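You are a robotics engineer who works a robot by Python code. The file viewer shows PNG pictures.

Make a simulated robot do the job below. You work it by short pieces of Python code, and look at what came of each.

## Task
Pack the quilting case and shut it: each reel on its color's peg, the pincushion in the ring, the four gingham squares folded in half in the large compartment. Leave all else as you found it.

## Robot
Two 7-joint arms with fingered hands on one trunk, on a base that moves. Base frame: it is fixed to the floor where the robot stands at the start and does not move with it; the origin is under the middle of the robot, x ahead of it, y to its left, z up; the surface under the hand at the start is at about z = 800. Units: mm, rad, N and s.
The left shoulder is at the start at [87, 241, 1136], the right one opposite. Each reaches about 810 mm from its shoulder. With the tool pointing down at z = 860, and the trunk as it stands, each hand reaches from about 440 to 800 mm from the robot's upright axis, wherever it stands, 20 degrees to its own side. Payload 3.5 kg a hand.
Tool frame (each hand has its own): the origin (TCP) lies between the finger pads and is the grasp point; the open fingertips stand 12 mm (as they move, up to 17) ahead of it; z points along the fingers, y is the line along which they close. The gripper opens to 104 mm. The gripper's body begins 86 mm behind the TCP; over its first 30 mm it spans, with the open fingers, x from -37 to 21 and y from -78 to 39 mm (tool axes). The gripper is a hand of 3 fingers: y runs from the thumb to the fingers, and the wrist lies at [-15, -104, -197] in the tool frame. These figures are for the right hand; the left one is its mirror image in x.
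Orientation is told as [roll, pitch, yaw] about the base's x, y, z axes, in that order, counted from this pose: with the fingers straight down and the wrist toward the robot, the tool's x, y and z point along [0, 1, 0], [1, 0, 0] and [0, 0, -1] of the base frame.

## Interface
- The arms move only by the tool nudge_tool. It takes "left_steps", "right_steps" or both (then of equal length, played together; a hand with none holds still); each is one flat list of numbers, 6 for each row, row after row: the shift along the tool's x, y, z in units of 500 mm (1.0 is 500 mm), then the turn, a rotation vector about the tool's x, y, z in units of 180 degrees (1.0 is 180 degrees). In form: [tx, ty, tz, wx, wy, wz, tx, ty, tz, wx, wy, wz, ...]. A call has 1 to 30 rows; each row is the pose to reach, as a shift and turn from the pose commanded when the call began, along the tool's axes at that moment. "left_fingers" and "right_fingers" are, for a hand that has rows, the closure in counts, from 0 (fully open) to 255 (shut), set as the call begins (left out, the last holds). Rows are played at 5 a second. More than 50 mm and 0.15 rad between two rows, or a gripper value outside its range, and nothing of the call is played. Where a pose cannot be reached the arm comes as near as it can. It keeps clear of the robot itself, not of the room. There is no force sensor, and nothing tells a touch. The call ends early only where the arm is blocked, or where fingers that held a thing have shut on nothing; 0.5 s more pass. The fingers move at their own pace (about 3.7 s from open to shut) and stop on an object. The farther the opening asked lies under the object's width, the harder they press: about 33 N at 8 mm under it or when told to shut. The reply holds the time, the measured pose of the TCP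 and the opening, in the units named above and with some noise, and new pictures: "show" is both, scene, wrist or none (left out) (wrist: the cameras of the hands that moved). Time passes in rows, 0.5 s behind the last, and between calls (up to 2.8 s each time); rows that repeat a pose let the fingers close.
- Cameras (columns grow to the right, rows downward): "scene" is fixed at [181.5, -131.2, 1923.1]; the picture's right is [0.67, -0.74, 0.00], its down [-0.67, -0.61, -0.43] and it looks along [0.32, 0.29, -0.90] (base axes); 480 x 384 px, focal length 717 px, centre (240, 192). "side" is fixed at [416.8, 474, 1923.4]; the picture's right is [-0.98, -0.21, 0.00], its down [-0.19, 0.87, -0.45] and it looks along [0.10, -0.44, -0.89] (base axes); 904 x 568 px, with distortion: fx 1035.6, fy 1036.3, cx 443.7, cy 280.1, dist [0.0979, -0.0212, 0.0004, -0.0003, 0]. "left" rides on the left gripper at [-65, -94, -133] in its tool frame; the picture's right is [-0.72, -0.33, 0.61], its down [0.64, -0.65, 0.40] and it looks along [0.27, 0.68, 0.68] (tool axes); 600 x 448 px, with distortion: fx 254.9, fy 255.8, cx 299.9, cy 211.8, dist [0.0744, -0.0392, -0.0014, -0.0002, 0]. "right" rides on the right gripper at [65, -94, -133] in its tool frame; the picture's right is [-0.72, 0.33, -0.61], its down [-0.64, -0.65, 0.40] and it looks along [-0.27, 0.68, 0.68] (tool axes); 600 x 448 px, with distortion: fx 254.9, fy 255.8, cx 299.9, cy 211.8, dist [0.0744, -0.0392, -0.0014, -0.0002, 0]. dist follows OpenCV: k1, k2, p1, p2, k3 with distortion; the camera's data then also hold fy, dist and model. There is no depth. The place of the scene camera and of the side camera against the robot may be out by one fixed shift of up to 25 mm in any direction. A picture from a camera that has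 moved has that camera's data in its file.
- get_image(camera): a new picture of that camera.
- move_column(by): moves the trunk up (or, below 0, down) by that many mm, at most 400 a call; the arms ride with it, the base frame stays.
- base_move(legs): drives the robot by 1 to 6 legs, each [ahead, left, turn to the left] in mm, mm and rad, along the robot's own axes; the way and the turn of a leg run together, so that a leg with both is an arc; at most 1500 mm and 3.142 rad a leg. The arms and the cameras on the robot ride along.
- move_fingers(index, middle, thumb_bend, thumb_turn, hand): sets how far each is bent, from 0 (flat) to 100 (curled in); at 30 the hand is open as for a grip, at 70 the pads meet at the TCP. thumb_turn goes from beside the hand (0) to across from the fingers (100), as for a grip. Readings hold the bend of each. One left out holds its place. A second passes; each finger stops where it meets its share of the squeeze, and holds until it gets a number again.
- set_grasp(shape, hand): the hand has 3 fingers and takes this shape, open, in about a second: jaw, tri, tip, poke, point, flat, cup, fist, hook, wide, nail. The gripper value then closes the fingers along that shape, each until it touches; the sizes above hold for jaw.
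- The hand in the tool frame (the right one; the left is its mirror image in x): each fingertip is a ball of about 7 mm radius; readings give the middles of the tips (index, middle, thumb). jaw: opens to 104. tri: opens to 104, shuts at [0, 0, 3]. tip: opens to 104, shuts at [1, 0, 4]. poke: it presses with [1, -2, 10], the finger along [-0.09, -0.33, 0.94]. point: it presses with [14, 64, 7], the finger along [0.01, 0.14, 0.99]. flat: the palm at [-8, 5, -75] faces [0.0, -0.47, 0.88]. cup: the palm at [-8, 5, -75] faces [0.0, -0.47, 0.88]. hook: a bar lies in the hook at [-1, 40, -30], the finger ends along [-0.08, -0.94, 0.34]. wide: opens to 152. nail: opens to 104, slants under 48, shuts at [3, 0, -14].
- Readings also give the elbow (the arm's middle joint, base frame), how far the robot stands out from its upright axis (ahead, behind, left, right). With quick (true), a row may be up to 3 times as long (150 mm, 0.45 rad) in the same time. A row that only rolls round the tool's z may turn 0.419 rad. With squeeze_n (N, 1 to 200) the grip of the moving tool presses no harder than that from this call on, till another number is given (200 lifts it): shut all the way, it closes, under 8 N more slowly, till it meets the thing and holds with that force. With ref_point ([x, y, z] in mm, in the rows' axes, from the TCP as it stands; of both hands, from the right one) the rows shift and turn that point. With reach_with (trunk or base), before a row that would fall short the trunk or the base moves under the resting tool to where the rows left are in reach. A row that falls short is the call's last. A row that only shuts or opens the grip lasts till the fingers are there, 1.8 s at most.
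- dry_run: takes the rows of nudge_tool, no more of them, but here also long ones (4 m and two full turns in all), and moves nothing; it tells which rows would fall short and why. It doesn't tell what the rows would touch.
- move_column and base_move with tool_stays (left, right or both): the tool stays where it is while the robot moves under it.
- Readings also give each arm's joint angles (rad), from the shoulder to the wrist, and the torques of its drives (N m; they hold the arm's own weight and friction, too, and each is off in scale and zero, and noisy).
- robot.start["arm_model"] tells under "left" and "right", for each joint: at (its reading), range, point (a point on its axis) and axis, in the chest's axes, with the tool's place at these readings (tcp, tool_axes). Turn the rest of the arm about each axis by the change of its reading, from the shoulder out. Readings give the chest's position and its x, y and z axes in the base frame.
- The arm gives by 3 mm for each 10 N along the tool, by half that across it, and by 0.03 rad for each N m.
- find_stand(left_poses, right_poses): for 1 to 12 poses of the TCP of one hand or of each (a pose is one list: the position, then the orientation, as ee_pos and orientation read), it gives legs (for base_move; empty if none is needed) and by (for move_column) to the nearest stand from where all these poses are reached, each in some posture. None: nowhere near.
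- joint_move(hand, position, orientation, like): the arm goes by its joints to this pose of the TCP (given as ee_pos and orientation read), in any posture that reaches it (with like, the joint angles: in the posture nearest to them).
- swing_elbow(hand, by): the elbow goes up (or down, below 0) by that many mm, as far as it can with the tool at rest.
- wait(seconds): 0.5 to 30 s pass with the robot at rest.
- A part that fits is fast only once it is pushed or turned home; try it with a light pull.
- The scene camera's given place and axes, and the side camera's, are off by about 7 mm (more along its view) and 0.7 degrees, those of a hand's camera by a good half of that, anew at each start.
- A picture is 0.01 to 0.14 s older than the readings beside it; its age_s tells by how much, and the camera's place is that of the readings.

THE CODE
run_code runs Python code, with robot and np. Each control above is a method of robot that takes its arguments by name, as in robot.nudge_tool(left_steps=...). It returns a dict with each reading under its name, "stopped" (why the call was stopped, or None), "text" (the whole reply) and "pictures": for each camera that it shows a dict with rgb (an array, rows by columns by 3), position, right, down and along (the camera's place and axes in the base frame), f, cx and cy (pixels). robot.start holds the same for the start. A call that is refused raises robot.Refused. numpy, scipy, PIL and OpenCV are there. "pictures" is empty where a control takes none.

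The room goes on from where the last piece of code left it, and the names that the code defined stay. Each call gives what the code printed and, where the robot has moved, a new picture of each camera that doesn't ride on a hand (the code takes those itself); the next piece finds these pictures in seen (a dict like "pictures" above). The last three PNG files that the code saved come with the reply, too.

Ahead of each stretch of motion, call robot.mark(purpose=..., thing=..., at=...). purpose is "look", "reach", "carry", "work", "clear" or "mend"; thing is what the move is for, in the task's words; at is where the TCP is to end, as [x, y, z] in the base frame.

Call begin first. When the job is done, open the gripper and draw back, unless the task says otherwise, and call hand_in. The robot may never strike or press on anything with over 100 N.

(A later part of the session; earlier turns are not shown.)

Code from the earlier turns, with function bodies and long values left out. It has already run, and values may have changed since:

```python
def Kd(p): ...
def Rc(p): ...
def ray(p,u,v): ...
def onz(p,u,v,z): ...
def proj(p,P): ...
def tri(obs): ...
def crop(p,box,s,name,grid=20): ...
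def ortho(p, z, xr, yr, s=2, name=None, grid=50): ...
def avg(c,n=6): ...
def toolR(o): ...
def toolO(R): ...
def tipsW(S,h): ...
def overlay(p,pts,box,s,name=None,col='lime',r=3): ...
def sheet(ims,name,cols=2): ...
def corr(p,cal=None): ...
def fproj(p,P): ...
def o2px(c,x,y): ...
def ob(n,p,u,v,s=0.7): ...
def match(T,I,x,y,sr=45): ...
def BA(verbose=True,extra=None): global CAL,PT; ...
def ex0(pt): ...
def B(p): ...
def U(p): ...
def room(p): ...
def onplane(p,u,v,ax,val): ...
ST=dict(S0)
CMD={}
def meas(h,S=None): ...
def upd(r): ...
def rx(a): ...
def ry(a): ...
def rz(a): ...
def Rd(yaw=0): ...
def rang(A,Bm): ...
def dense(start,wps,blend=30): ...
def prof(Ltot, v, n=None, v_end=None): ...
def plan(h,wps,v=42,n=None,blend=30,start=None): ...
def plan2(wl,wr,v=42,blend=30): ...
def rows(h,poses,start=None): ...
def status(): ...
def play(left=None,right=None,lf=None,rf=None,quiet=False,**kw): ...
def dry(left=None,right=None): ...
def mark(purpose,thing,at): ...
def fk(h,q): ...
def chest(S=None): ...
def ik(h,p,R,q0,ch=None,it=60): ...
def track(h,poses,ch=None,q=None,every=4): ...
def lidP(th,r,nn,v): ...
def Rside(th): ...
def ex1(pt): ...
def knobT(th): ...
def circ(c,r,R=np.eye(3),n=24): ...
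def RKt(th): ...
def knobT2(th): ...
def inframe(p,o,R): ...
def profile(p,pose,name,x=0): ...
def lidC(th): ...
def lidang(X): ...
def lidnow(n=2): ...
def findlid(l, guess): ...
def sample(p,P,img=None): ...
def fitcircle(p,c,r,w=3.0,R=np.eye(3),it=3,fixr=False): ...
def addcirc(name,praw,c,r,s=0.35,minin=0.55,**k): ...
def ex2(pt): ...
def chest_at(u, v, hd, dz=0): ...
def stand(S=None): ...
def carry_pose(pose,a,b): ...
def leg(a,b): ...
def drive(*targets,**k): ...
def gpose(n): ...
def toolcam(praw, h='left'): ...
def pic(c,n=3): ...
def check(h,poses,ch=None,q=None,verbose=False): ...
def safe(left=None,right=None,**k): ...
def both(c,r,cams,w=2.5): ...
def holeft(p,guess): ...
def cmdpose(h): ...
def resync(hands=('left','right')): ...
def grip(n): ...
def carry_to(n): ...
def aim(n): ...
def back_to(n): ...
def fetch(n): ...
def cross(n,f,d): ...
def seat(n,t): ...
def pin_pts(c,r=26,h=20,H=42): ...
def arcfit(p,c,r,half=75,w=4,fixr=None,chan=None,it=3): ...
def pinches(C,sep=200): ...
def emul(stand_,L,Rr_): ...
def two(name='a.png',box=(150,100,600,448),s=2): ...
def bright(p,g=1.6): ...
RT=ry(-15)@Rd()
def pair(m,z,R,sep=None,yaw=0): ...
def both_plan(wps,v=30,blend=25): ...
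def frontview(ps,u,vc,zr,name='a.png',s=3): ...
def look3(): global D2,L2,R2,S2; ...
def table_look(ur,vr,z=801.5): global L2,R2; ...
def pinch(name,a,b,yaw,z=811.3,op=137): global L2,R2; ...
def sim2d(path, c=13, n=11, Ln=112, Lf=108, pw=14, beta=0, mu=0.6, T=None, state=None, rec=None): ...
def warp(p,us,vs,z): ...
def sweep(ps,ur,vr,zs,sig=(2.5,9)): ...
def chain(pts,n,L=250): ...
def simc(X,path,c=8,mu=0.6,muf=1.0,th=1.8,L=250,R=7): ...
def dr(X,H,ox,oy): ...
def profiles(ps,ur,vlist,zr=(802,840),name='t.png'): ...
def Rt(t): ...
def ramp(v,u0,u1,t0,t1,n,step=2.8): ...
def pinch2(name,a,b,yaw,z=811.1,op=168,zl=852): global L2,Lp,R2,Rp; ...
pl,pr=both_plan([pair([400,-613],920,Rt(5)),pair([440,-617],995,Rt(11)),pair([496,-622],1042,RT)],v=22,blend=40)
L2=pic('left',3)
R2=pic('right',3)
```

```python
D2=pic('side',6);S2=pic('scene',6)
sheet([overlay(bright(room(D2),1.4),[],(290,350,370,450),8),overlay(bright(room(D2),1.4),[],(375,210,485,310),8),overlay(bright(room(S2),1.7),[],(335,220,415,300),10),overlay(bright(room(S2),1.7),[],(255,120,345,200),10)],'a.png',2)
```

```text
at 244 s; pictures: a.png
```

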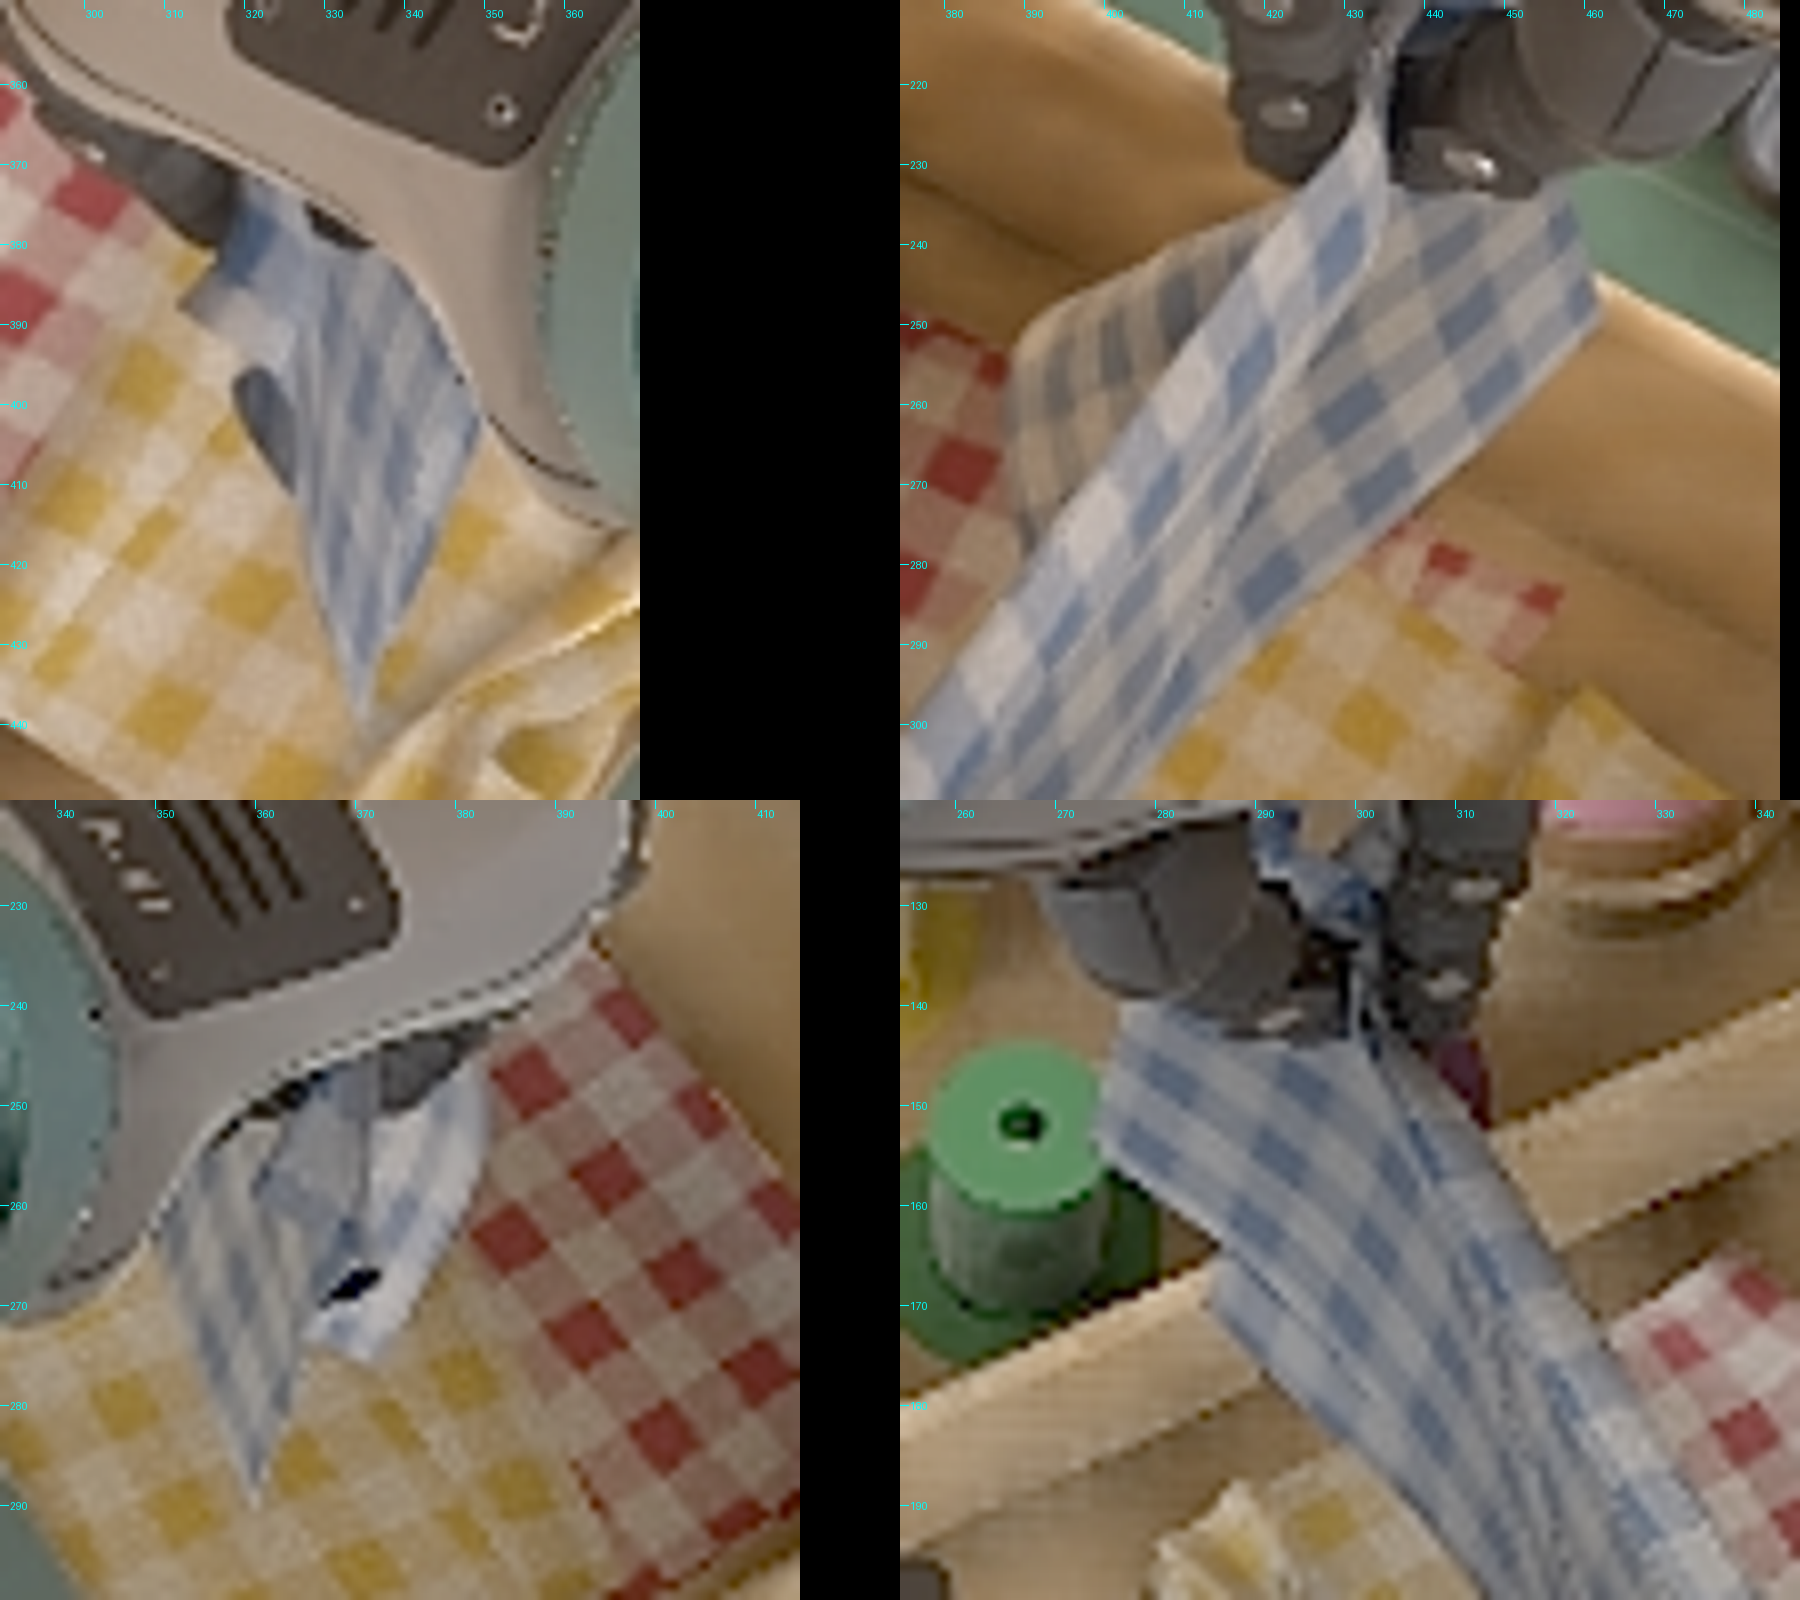

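```python
L,R_,D,S=room(L2),room(R2),room(D2),room(S2)
for nm,ob in (('nearL',[(L,366,364),(D,334.5,440),(S,274,155)]),('farL',[(L,398,349),(S,285,169)]),('nearR',[(R_,239,348),(D,462,248),(S,360,290)]),('far bulge R',[(D,389,252),(S,383,250)])):
    X,e=tri(ob);print(nm,X.round(0),e)
profiles([L,R_],(460,570),(330,300,270,240,210,185),zr=(890,1050),name='t.png')
```

```text
nearL [485. 380. 948.] [array([ 1.1, -0.9]), array([0.3, 0.3]), array([-0.2, -0.6])]
farL [496. 363. 918.] [array([-0.6, -0.1]), array([-0. ,  0.3])]
nearR [490. 138. 946.] [array([ 0.5, -0.3]), array([0.1, 0.5]), array([0.1, 0.1])]
far bulge R [556. 177. 934.] [array([1.1, 0.8]), array([ 0.9, -0.5])]
at 244 s; pictures: none, as the robot has not moved
```

```python
VB=249.
mark('carry','blue gingham square',[515,338,957])
pl,pr=both_plan([pair([514,VB],957,Rt(-2))],v=20)
safe(pl,pr)
look3()
sheet([overlay(bright(room(D2),1.4),[],(270,340,400,470),7),overlay(bright(room(D2),1.4),[],(360,210,490,340),7),overlay(bright(room(S2),1.7),[],(320,225,420,325),9),overlay(bright(room(S2),1.7),[],(255,130,355,230),9)],'t.png',2)
```

```text
left tcp [514.  338.6 956.5] err [-0.   0.6 -0.5] 0.2 open 0.0 elbow [ 353.  620. 1104.] q [1.63, 0.534, -1.34, 1.977, 0.92, -1.662, 1.356]
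right tcp [514.2 160.7 957.3] err [0.2 0.7 0.3] 0.3 open 0.0 elbow [ 340. -124. 1145.] q [1.799, 0.55, -1.534, 1.962, 1.018, -1.504, 1.403]
at 246 s; pictures: scene, side, a.png, t.png
```

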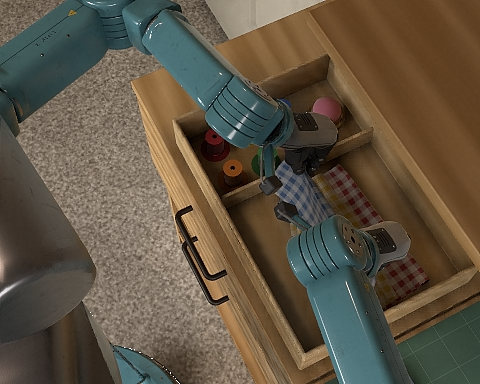

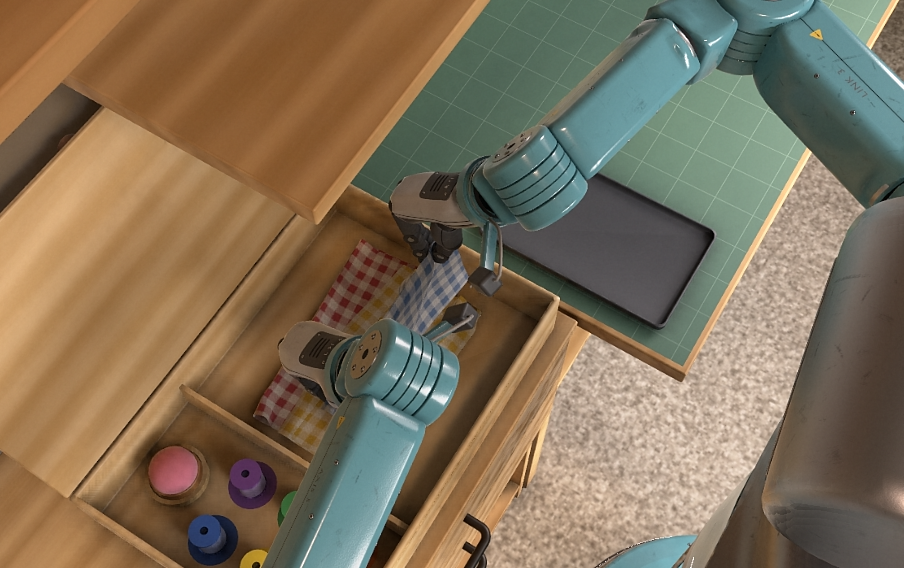

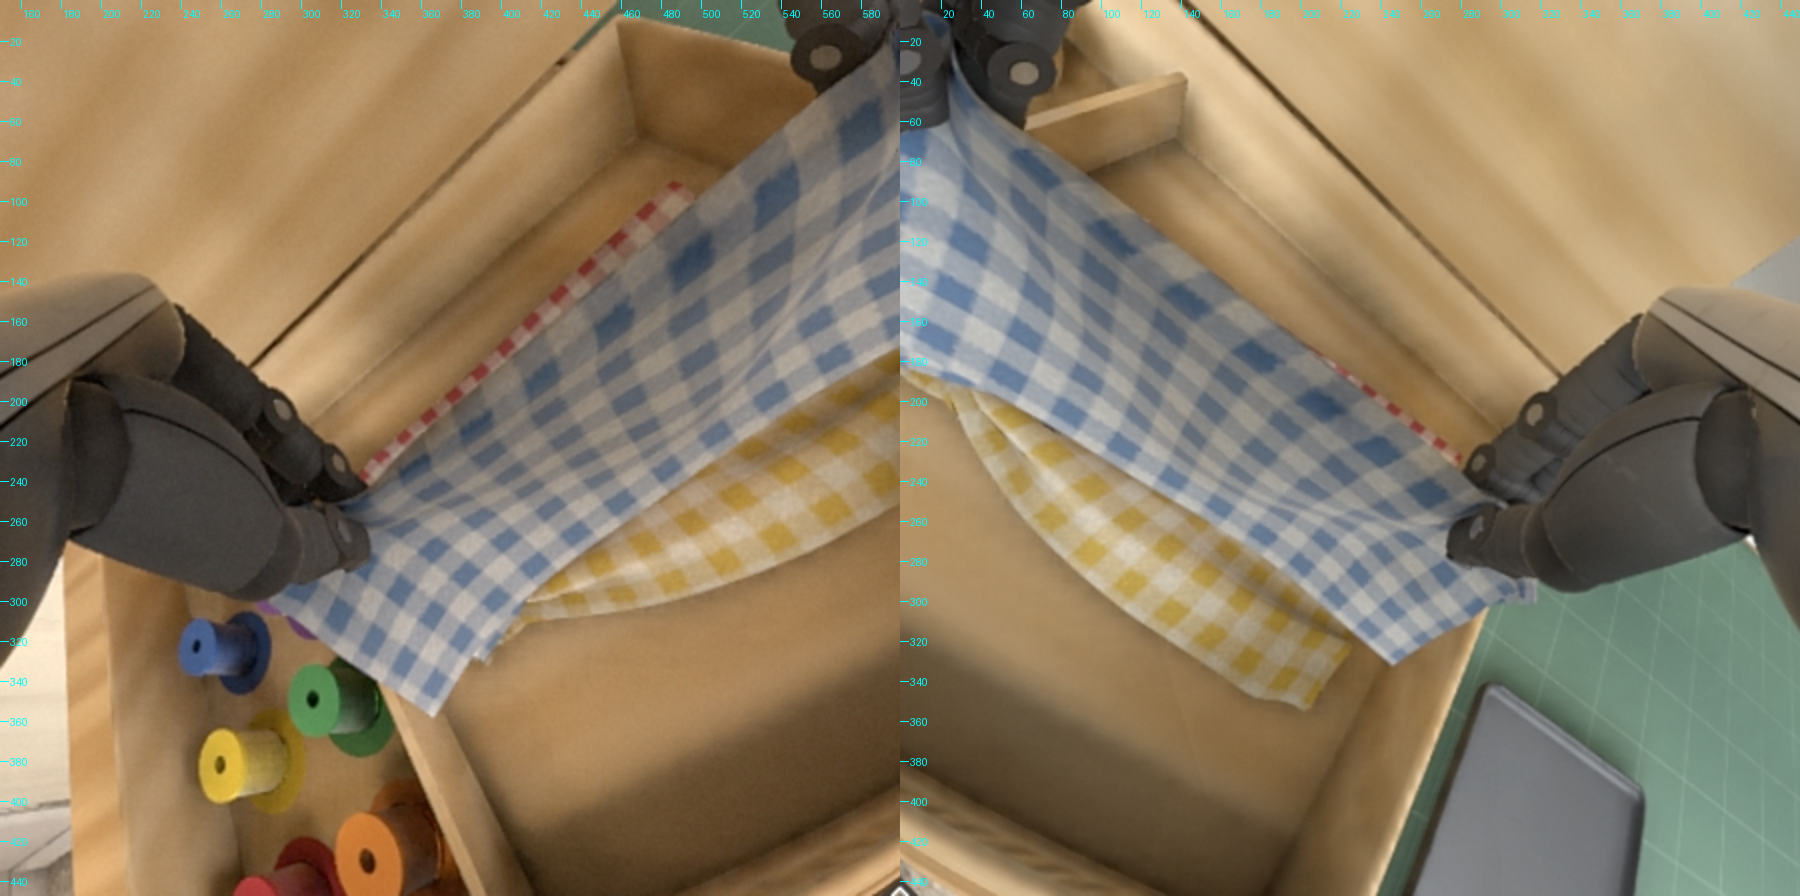

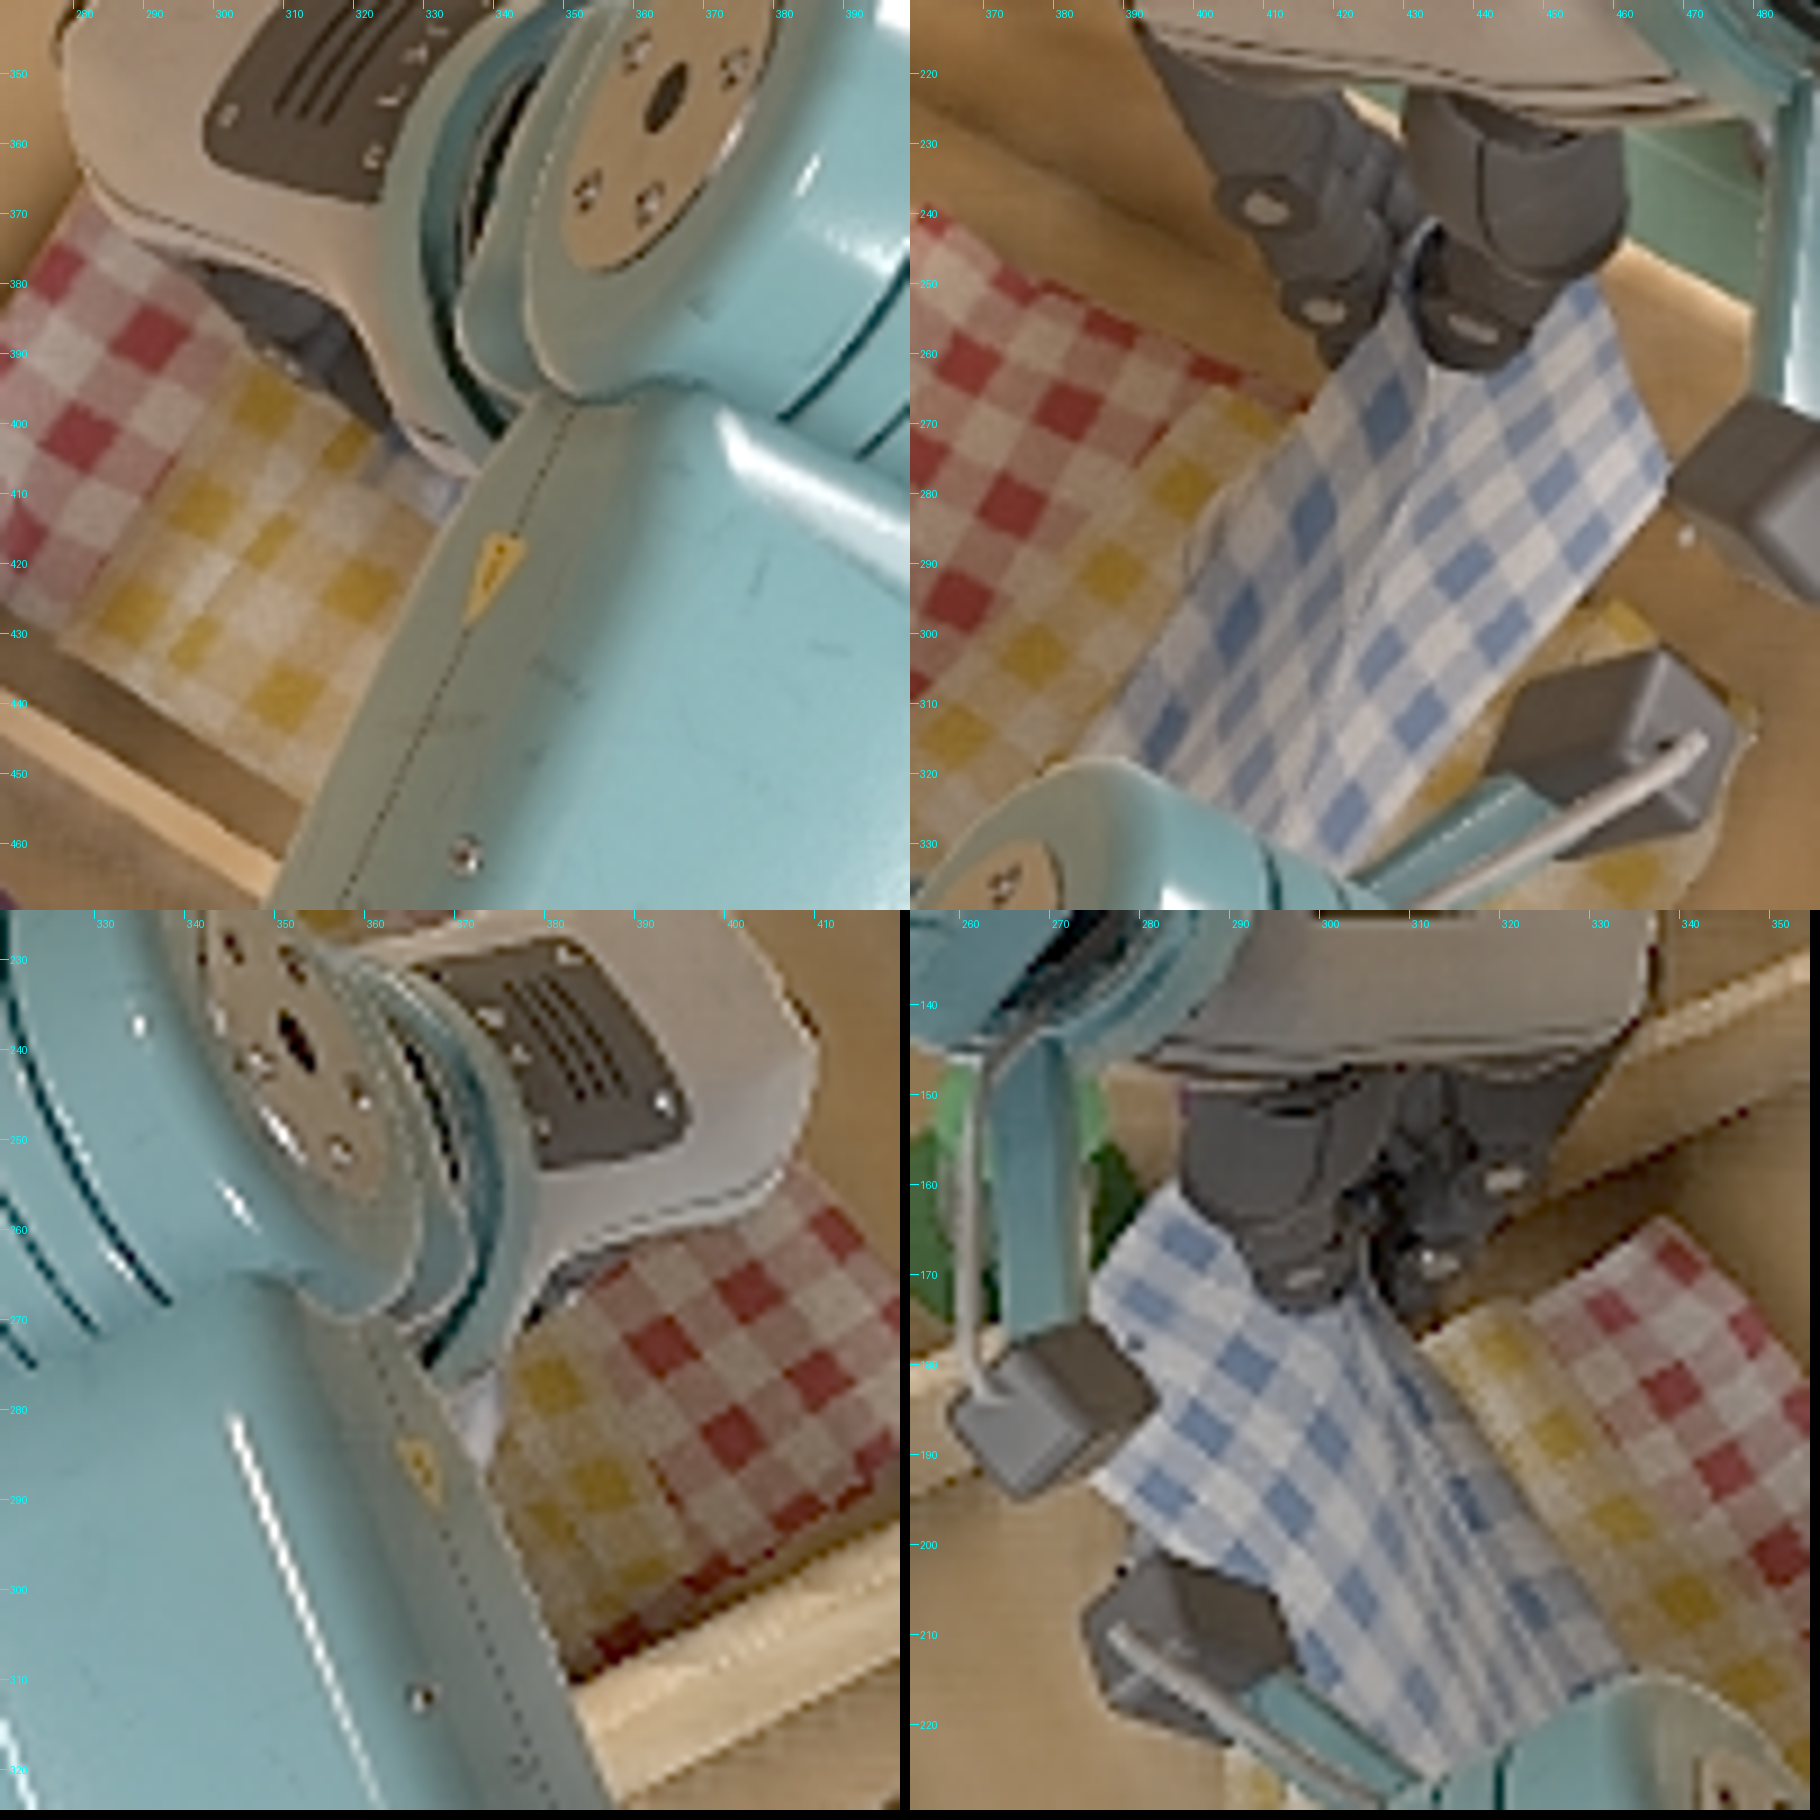

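```python
mark('carry','blue gingham square',[612,338,835])
pl,pr=both_plan([pair([522,VB],930,Rt(-3)),pair([596,VB],853,Rt(-2)),pair([612,VB],835,Rt(0))],v=16,blend=20)
safe(pl,pr)
look3()
```

```text
left tcp [611.6 339.  834.8] err [-0.4  1.  -0.2] 0.2 open 0.0 elbow [ 354.  588. 1050.] q [1.452, 0.421, -1.459, 1.506, 0.693, -1.262, 1.201]
right tcp [611.8 161.4 835.2] err [-0.2  1.4  0.2] 0.2 open 0.0 elbow [ 352.  -82. 1080.] q [1.581, 0.403, -1.644, 1.48, 0.798, -1.152, 1.26]
at 250 s; pictures: scene, side, a.png, t.png
```

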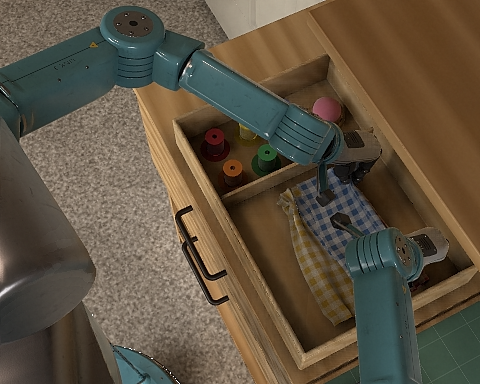

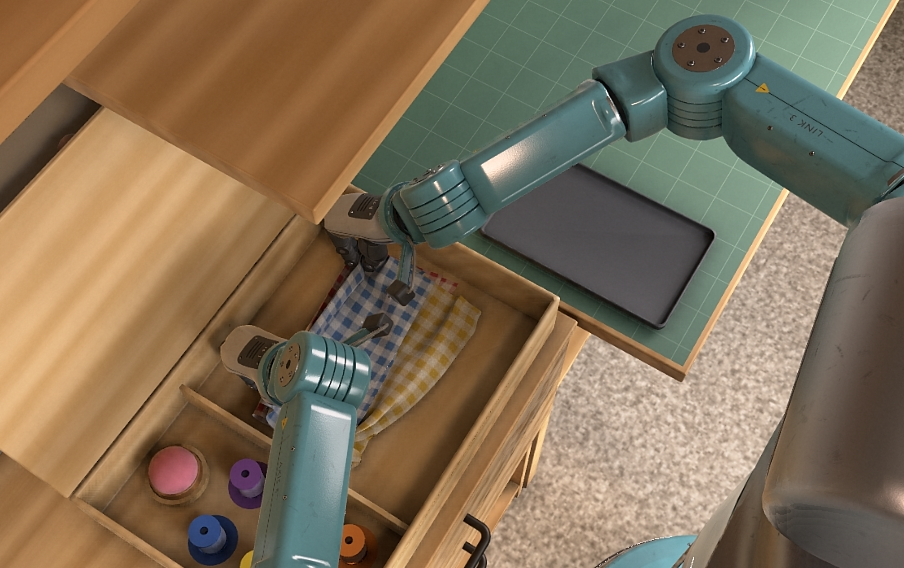

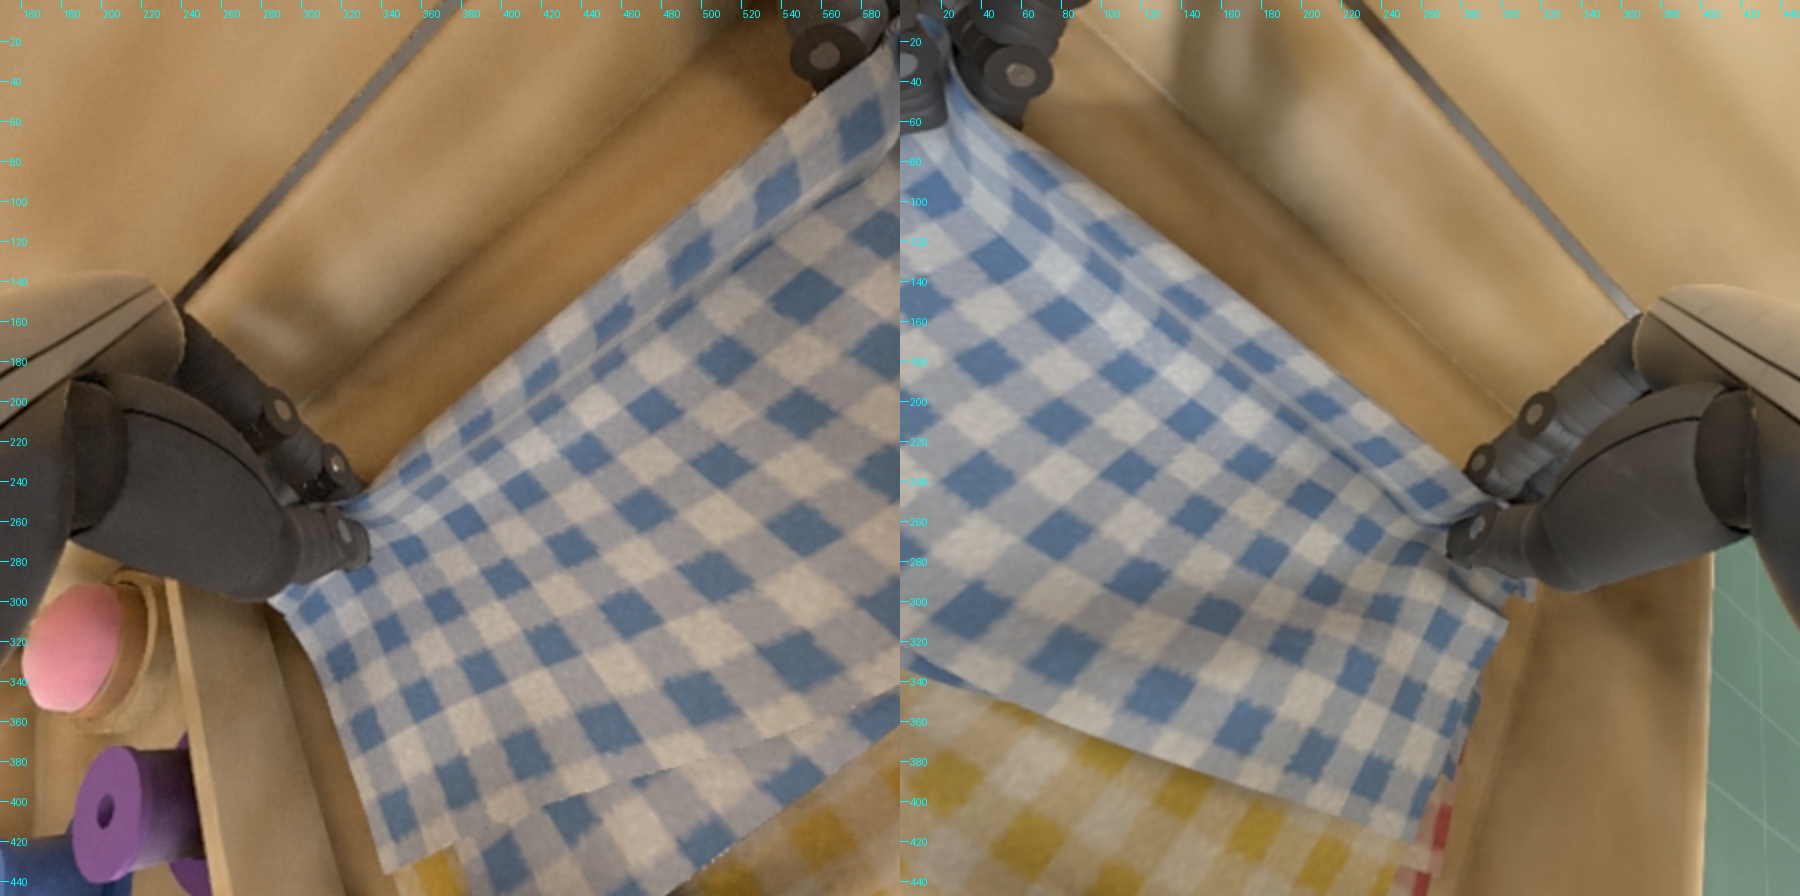

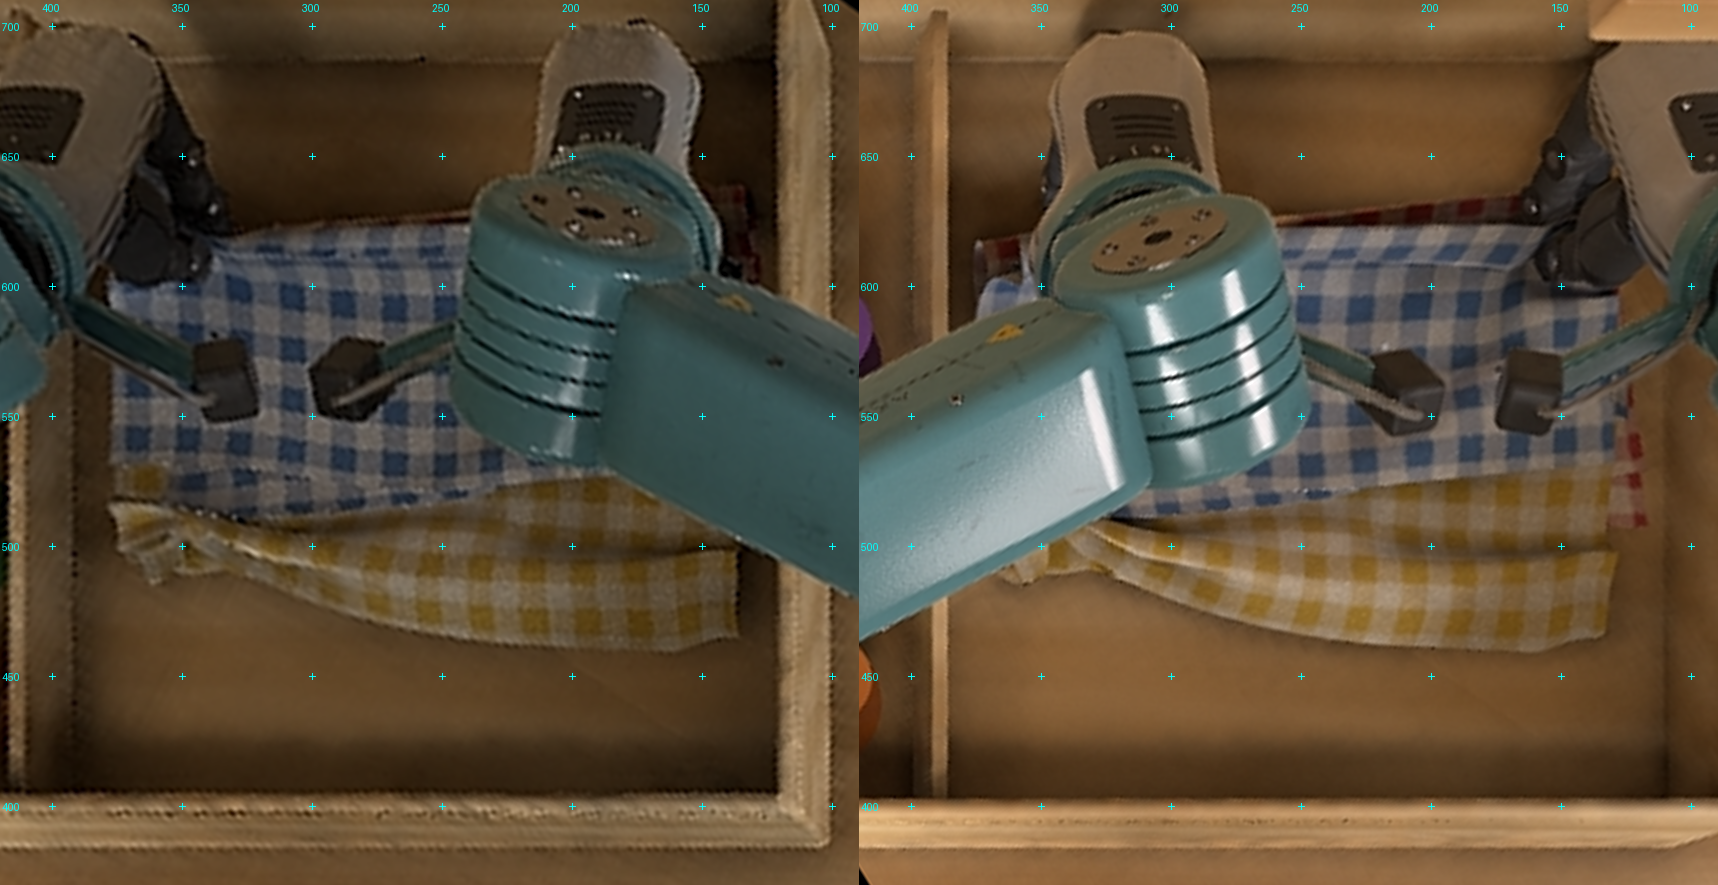

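```python
mark('work','blue gingham square',[600,336,834])
pl,pr=both_plan([pair([610,VB-1],834,rz(6)@Rt(-3),178,6.4)],v=6)
safe(pl,pr)
look3()
```

```text
left tcp [600.3 336.4 833.9] err [ 0.3 -0.  -0.1] 0.2 open 0.0 elbow [ 358.  580. 1051.] q [1.468, 0.393, -1.466, 1.504, 0.73, -1.354, 1.295]
right tcp [619.8 159.9 834.2] err [-0.1  0.4  0.2] 0.1 open 0.0 elbow [ 354.  -79. 1081.] q [1.59, 0.394, -1.627, 1.389, 0.922, -1.08, 1.058]
at 255 s; pictures: scene, side, a.png, t.png
```

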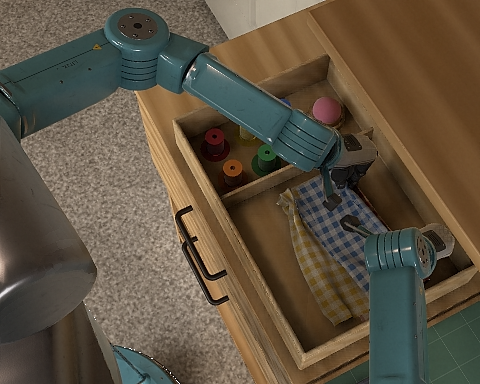

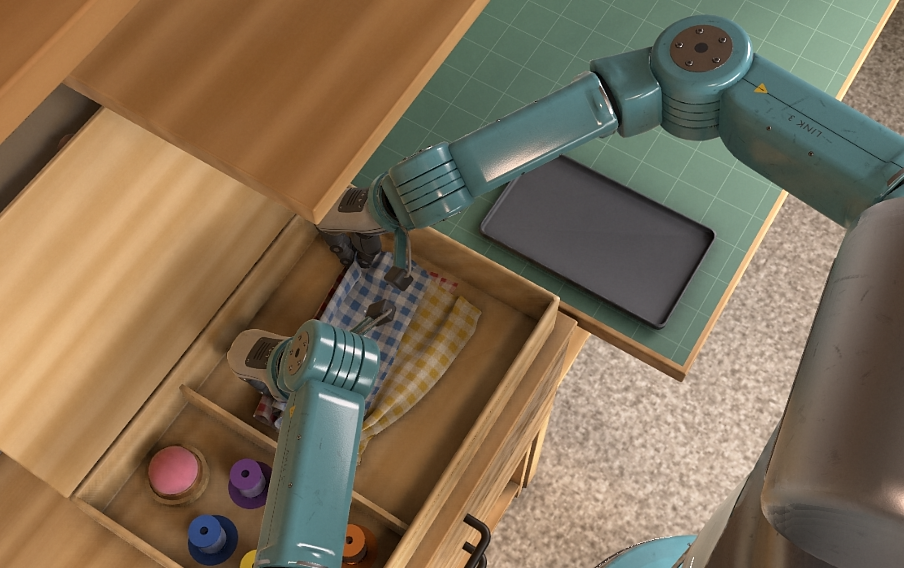

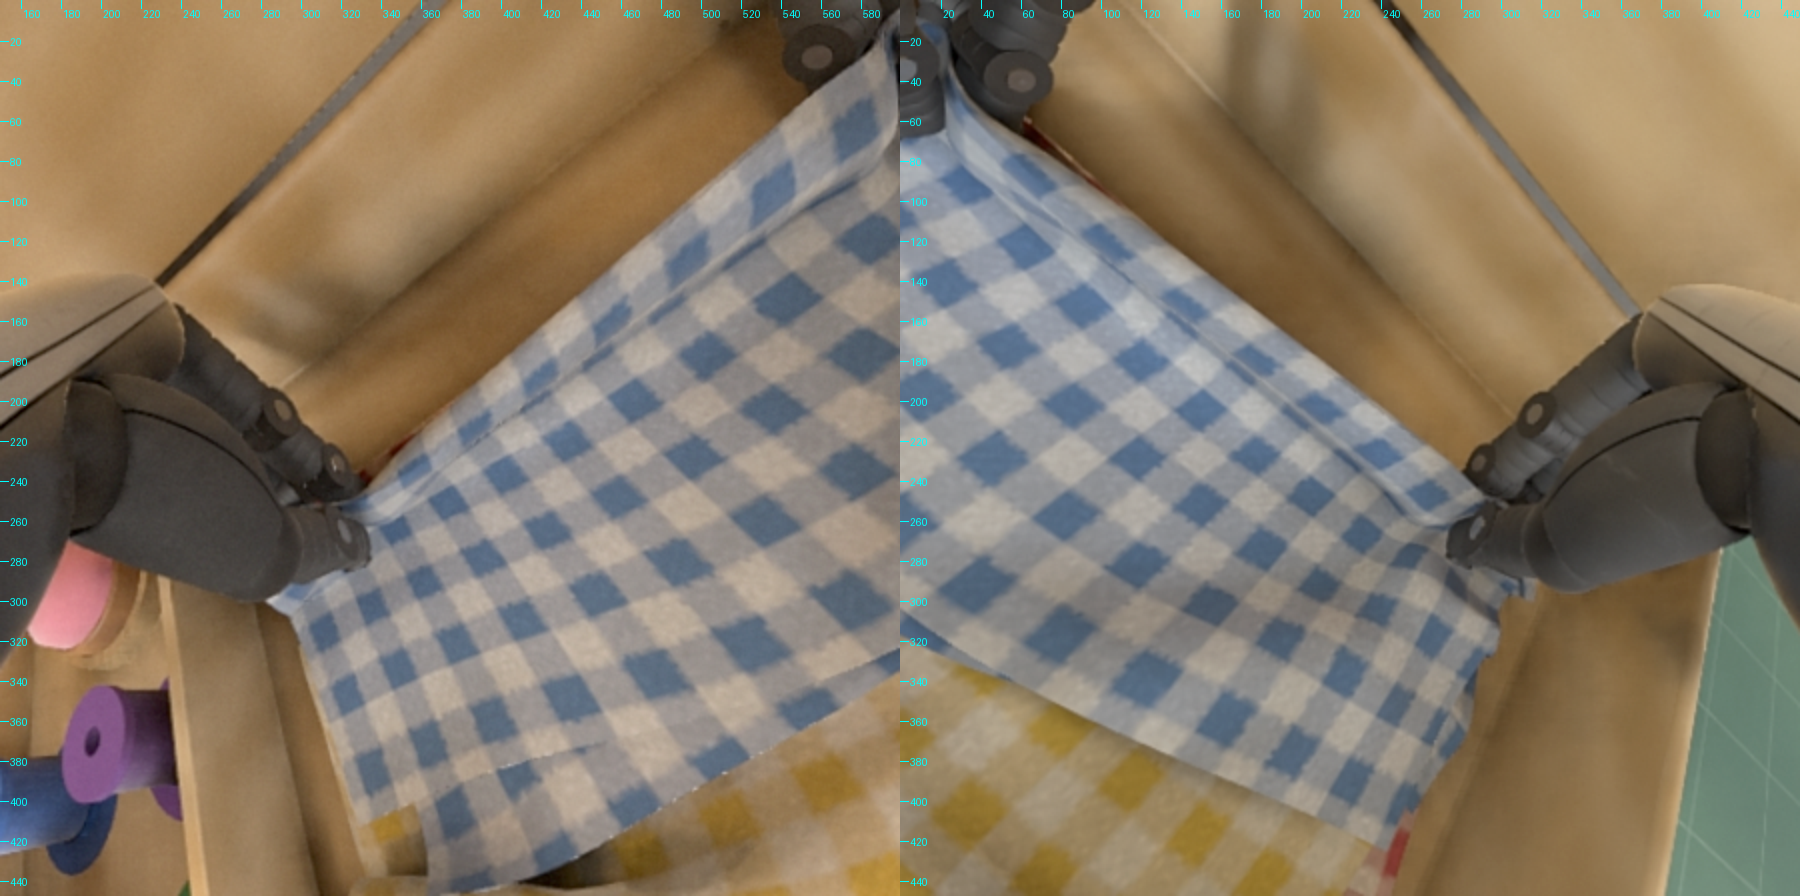

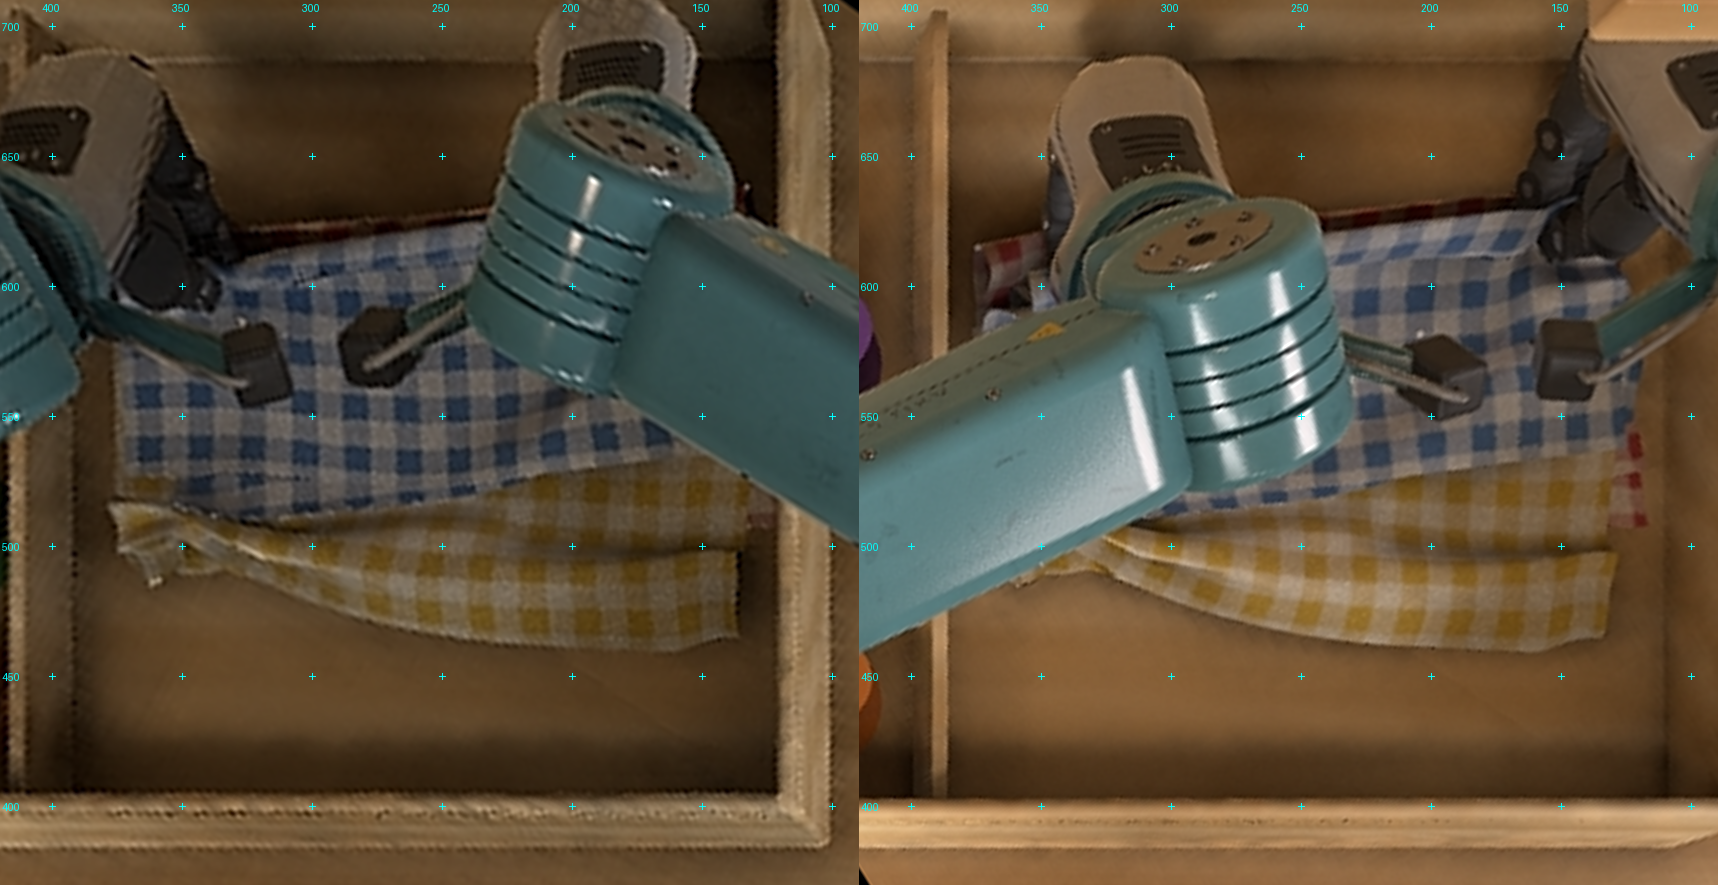

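```python
mark('clear','blue gingham square',[500,345,950])
play([CMD['left']],[CMD['right']],lf=140,rf=140,quiet=True)
pl,pr=both_plan([pair([616,248],872,rz(5)@Rt(2),180,5),pair([575,250],925,Rt(10),186),pair([500,250],950,RT,190)],v=28,blend=25)
safe(pl,pr)
look3()
```

```text
left tcp [499.7 345.7 950. ] err [-0.3  0.7 -0. ] 0.2 open 46.1 elbow [ 340.  640. 1085.] q [1.562, 0.607, -1.44, 2.257, 0.539, -1.698, 1.529]
right tcp [500.7 155.9 950.4] err [0.7 0.9 0.4] 0.2 open 46.1 elbow [ 332. -138. 1123.] q [1.73, 0.606, -1.613, 2.238, 0.602, -1.588, 1.621]
at 258 s; pictures: scene, side, a.png, t.png
```

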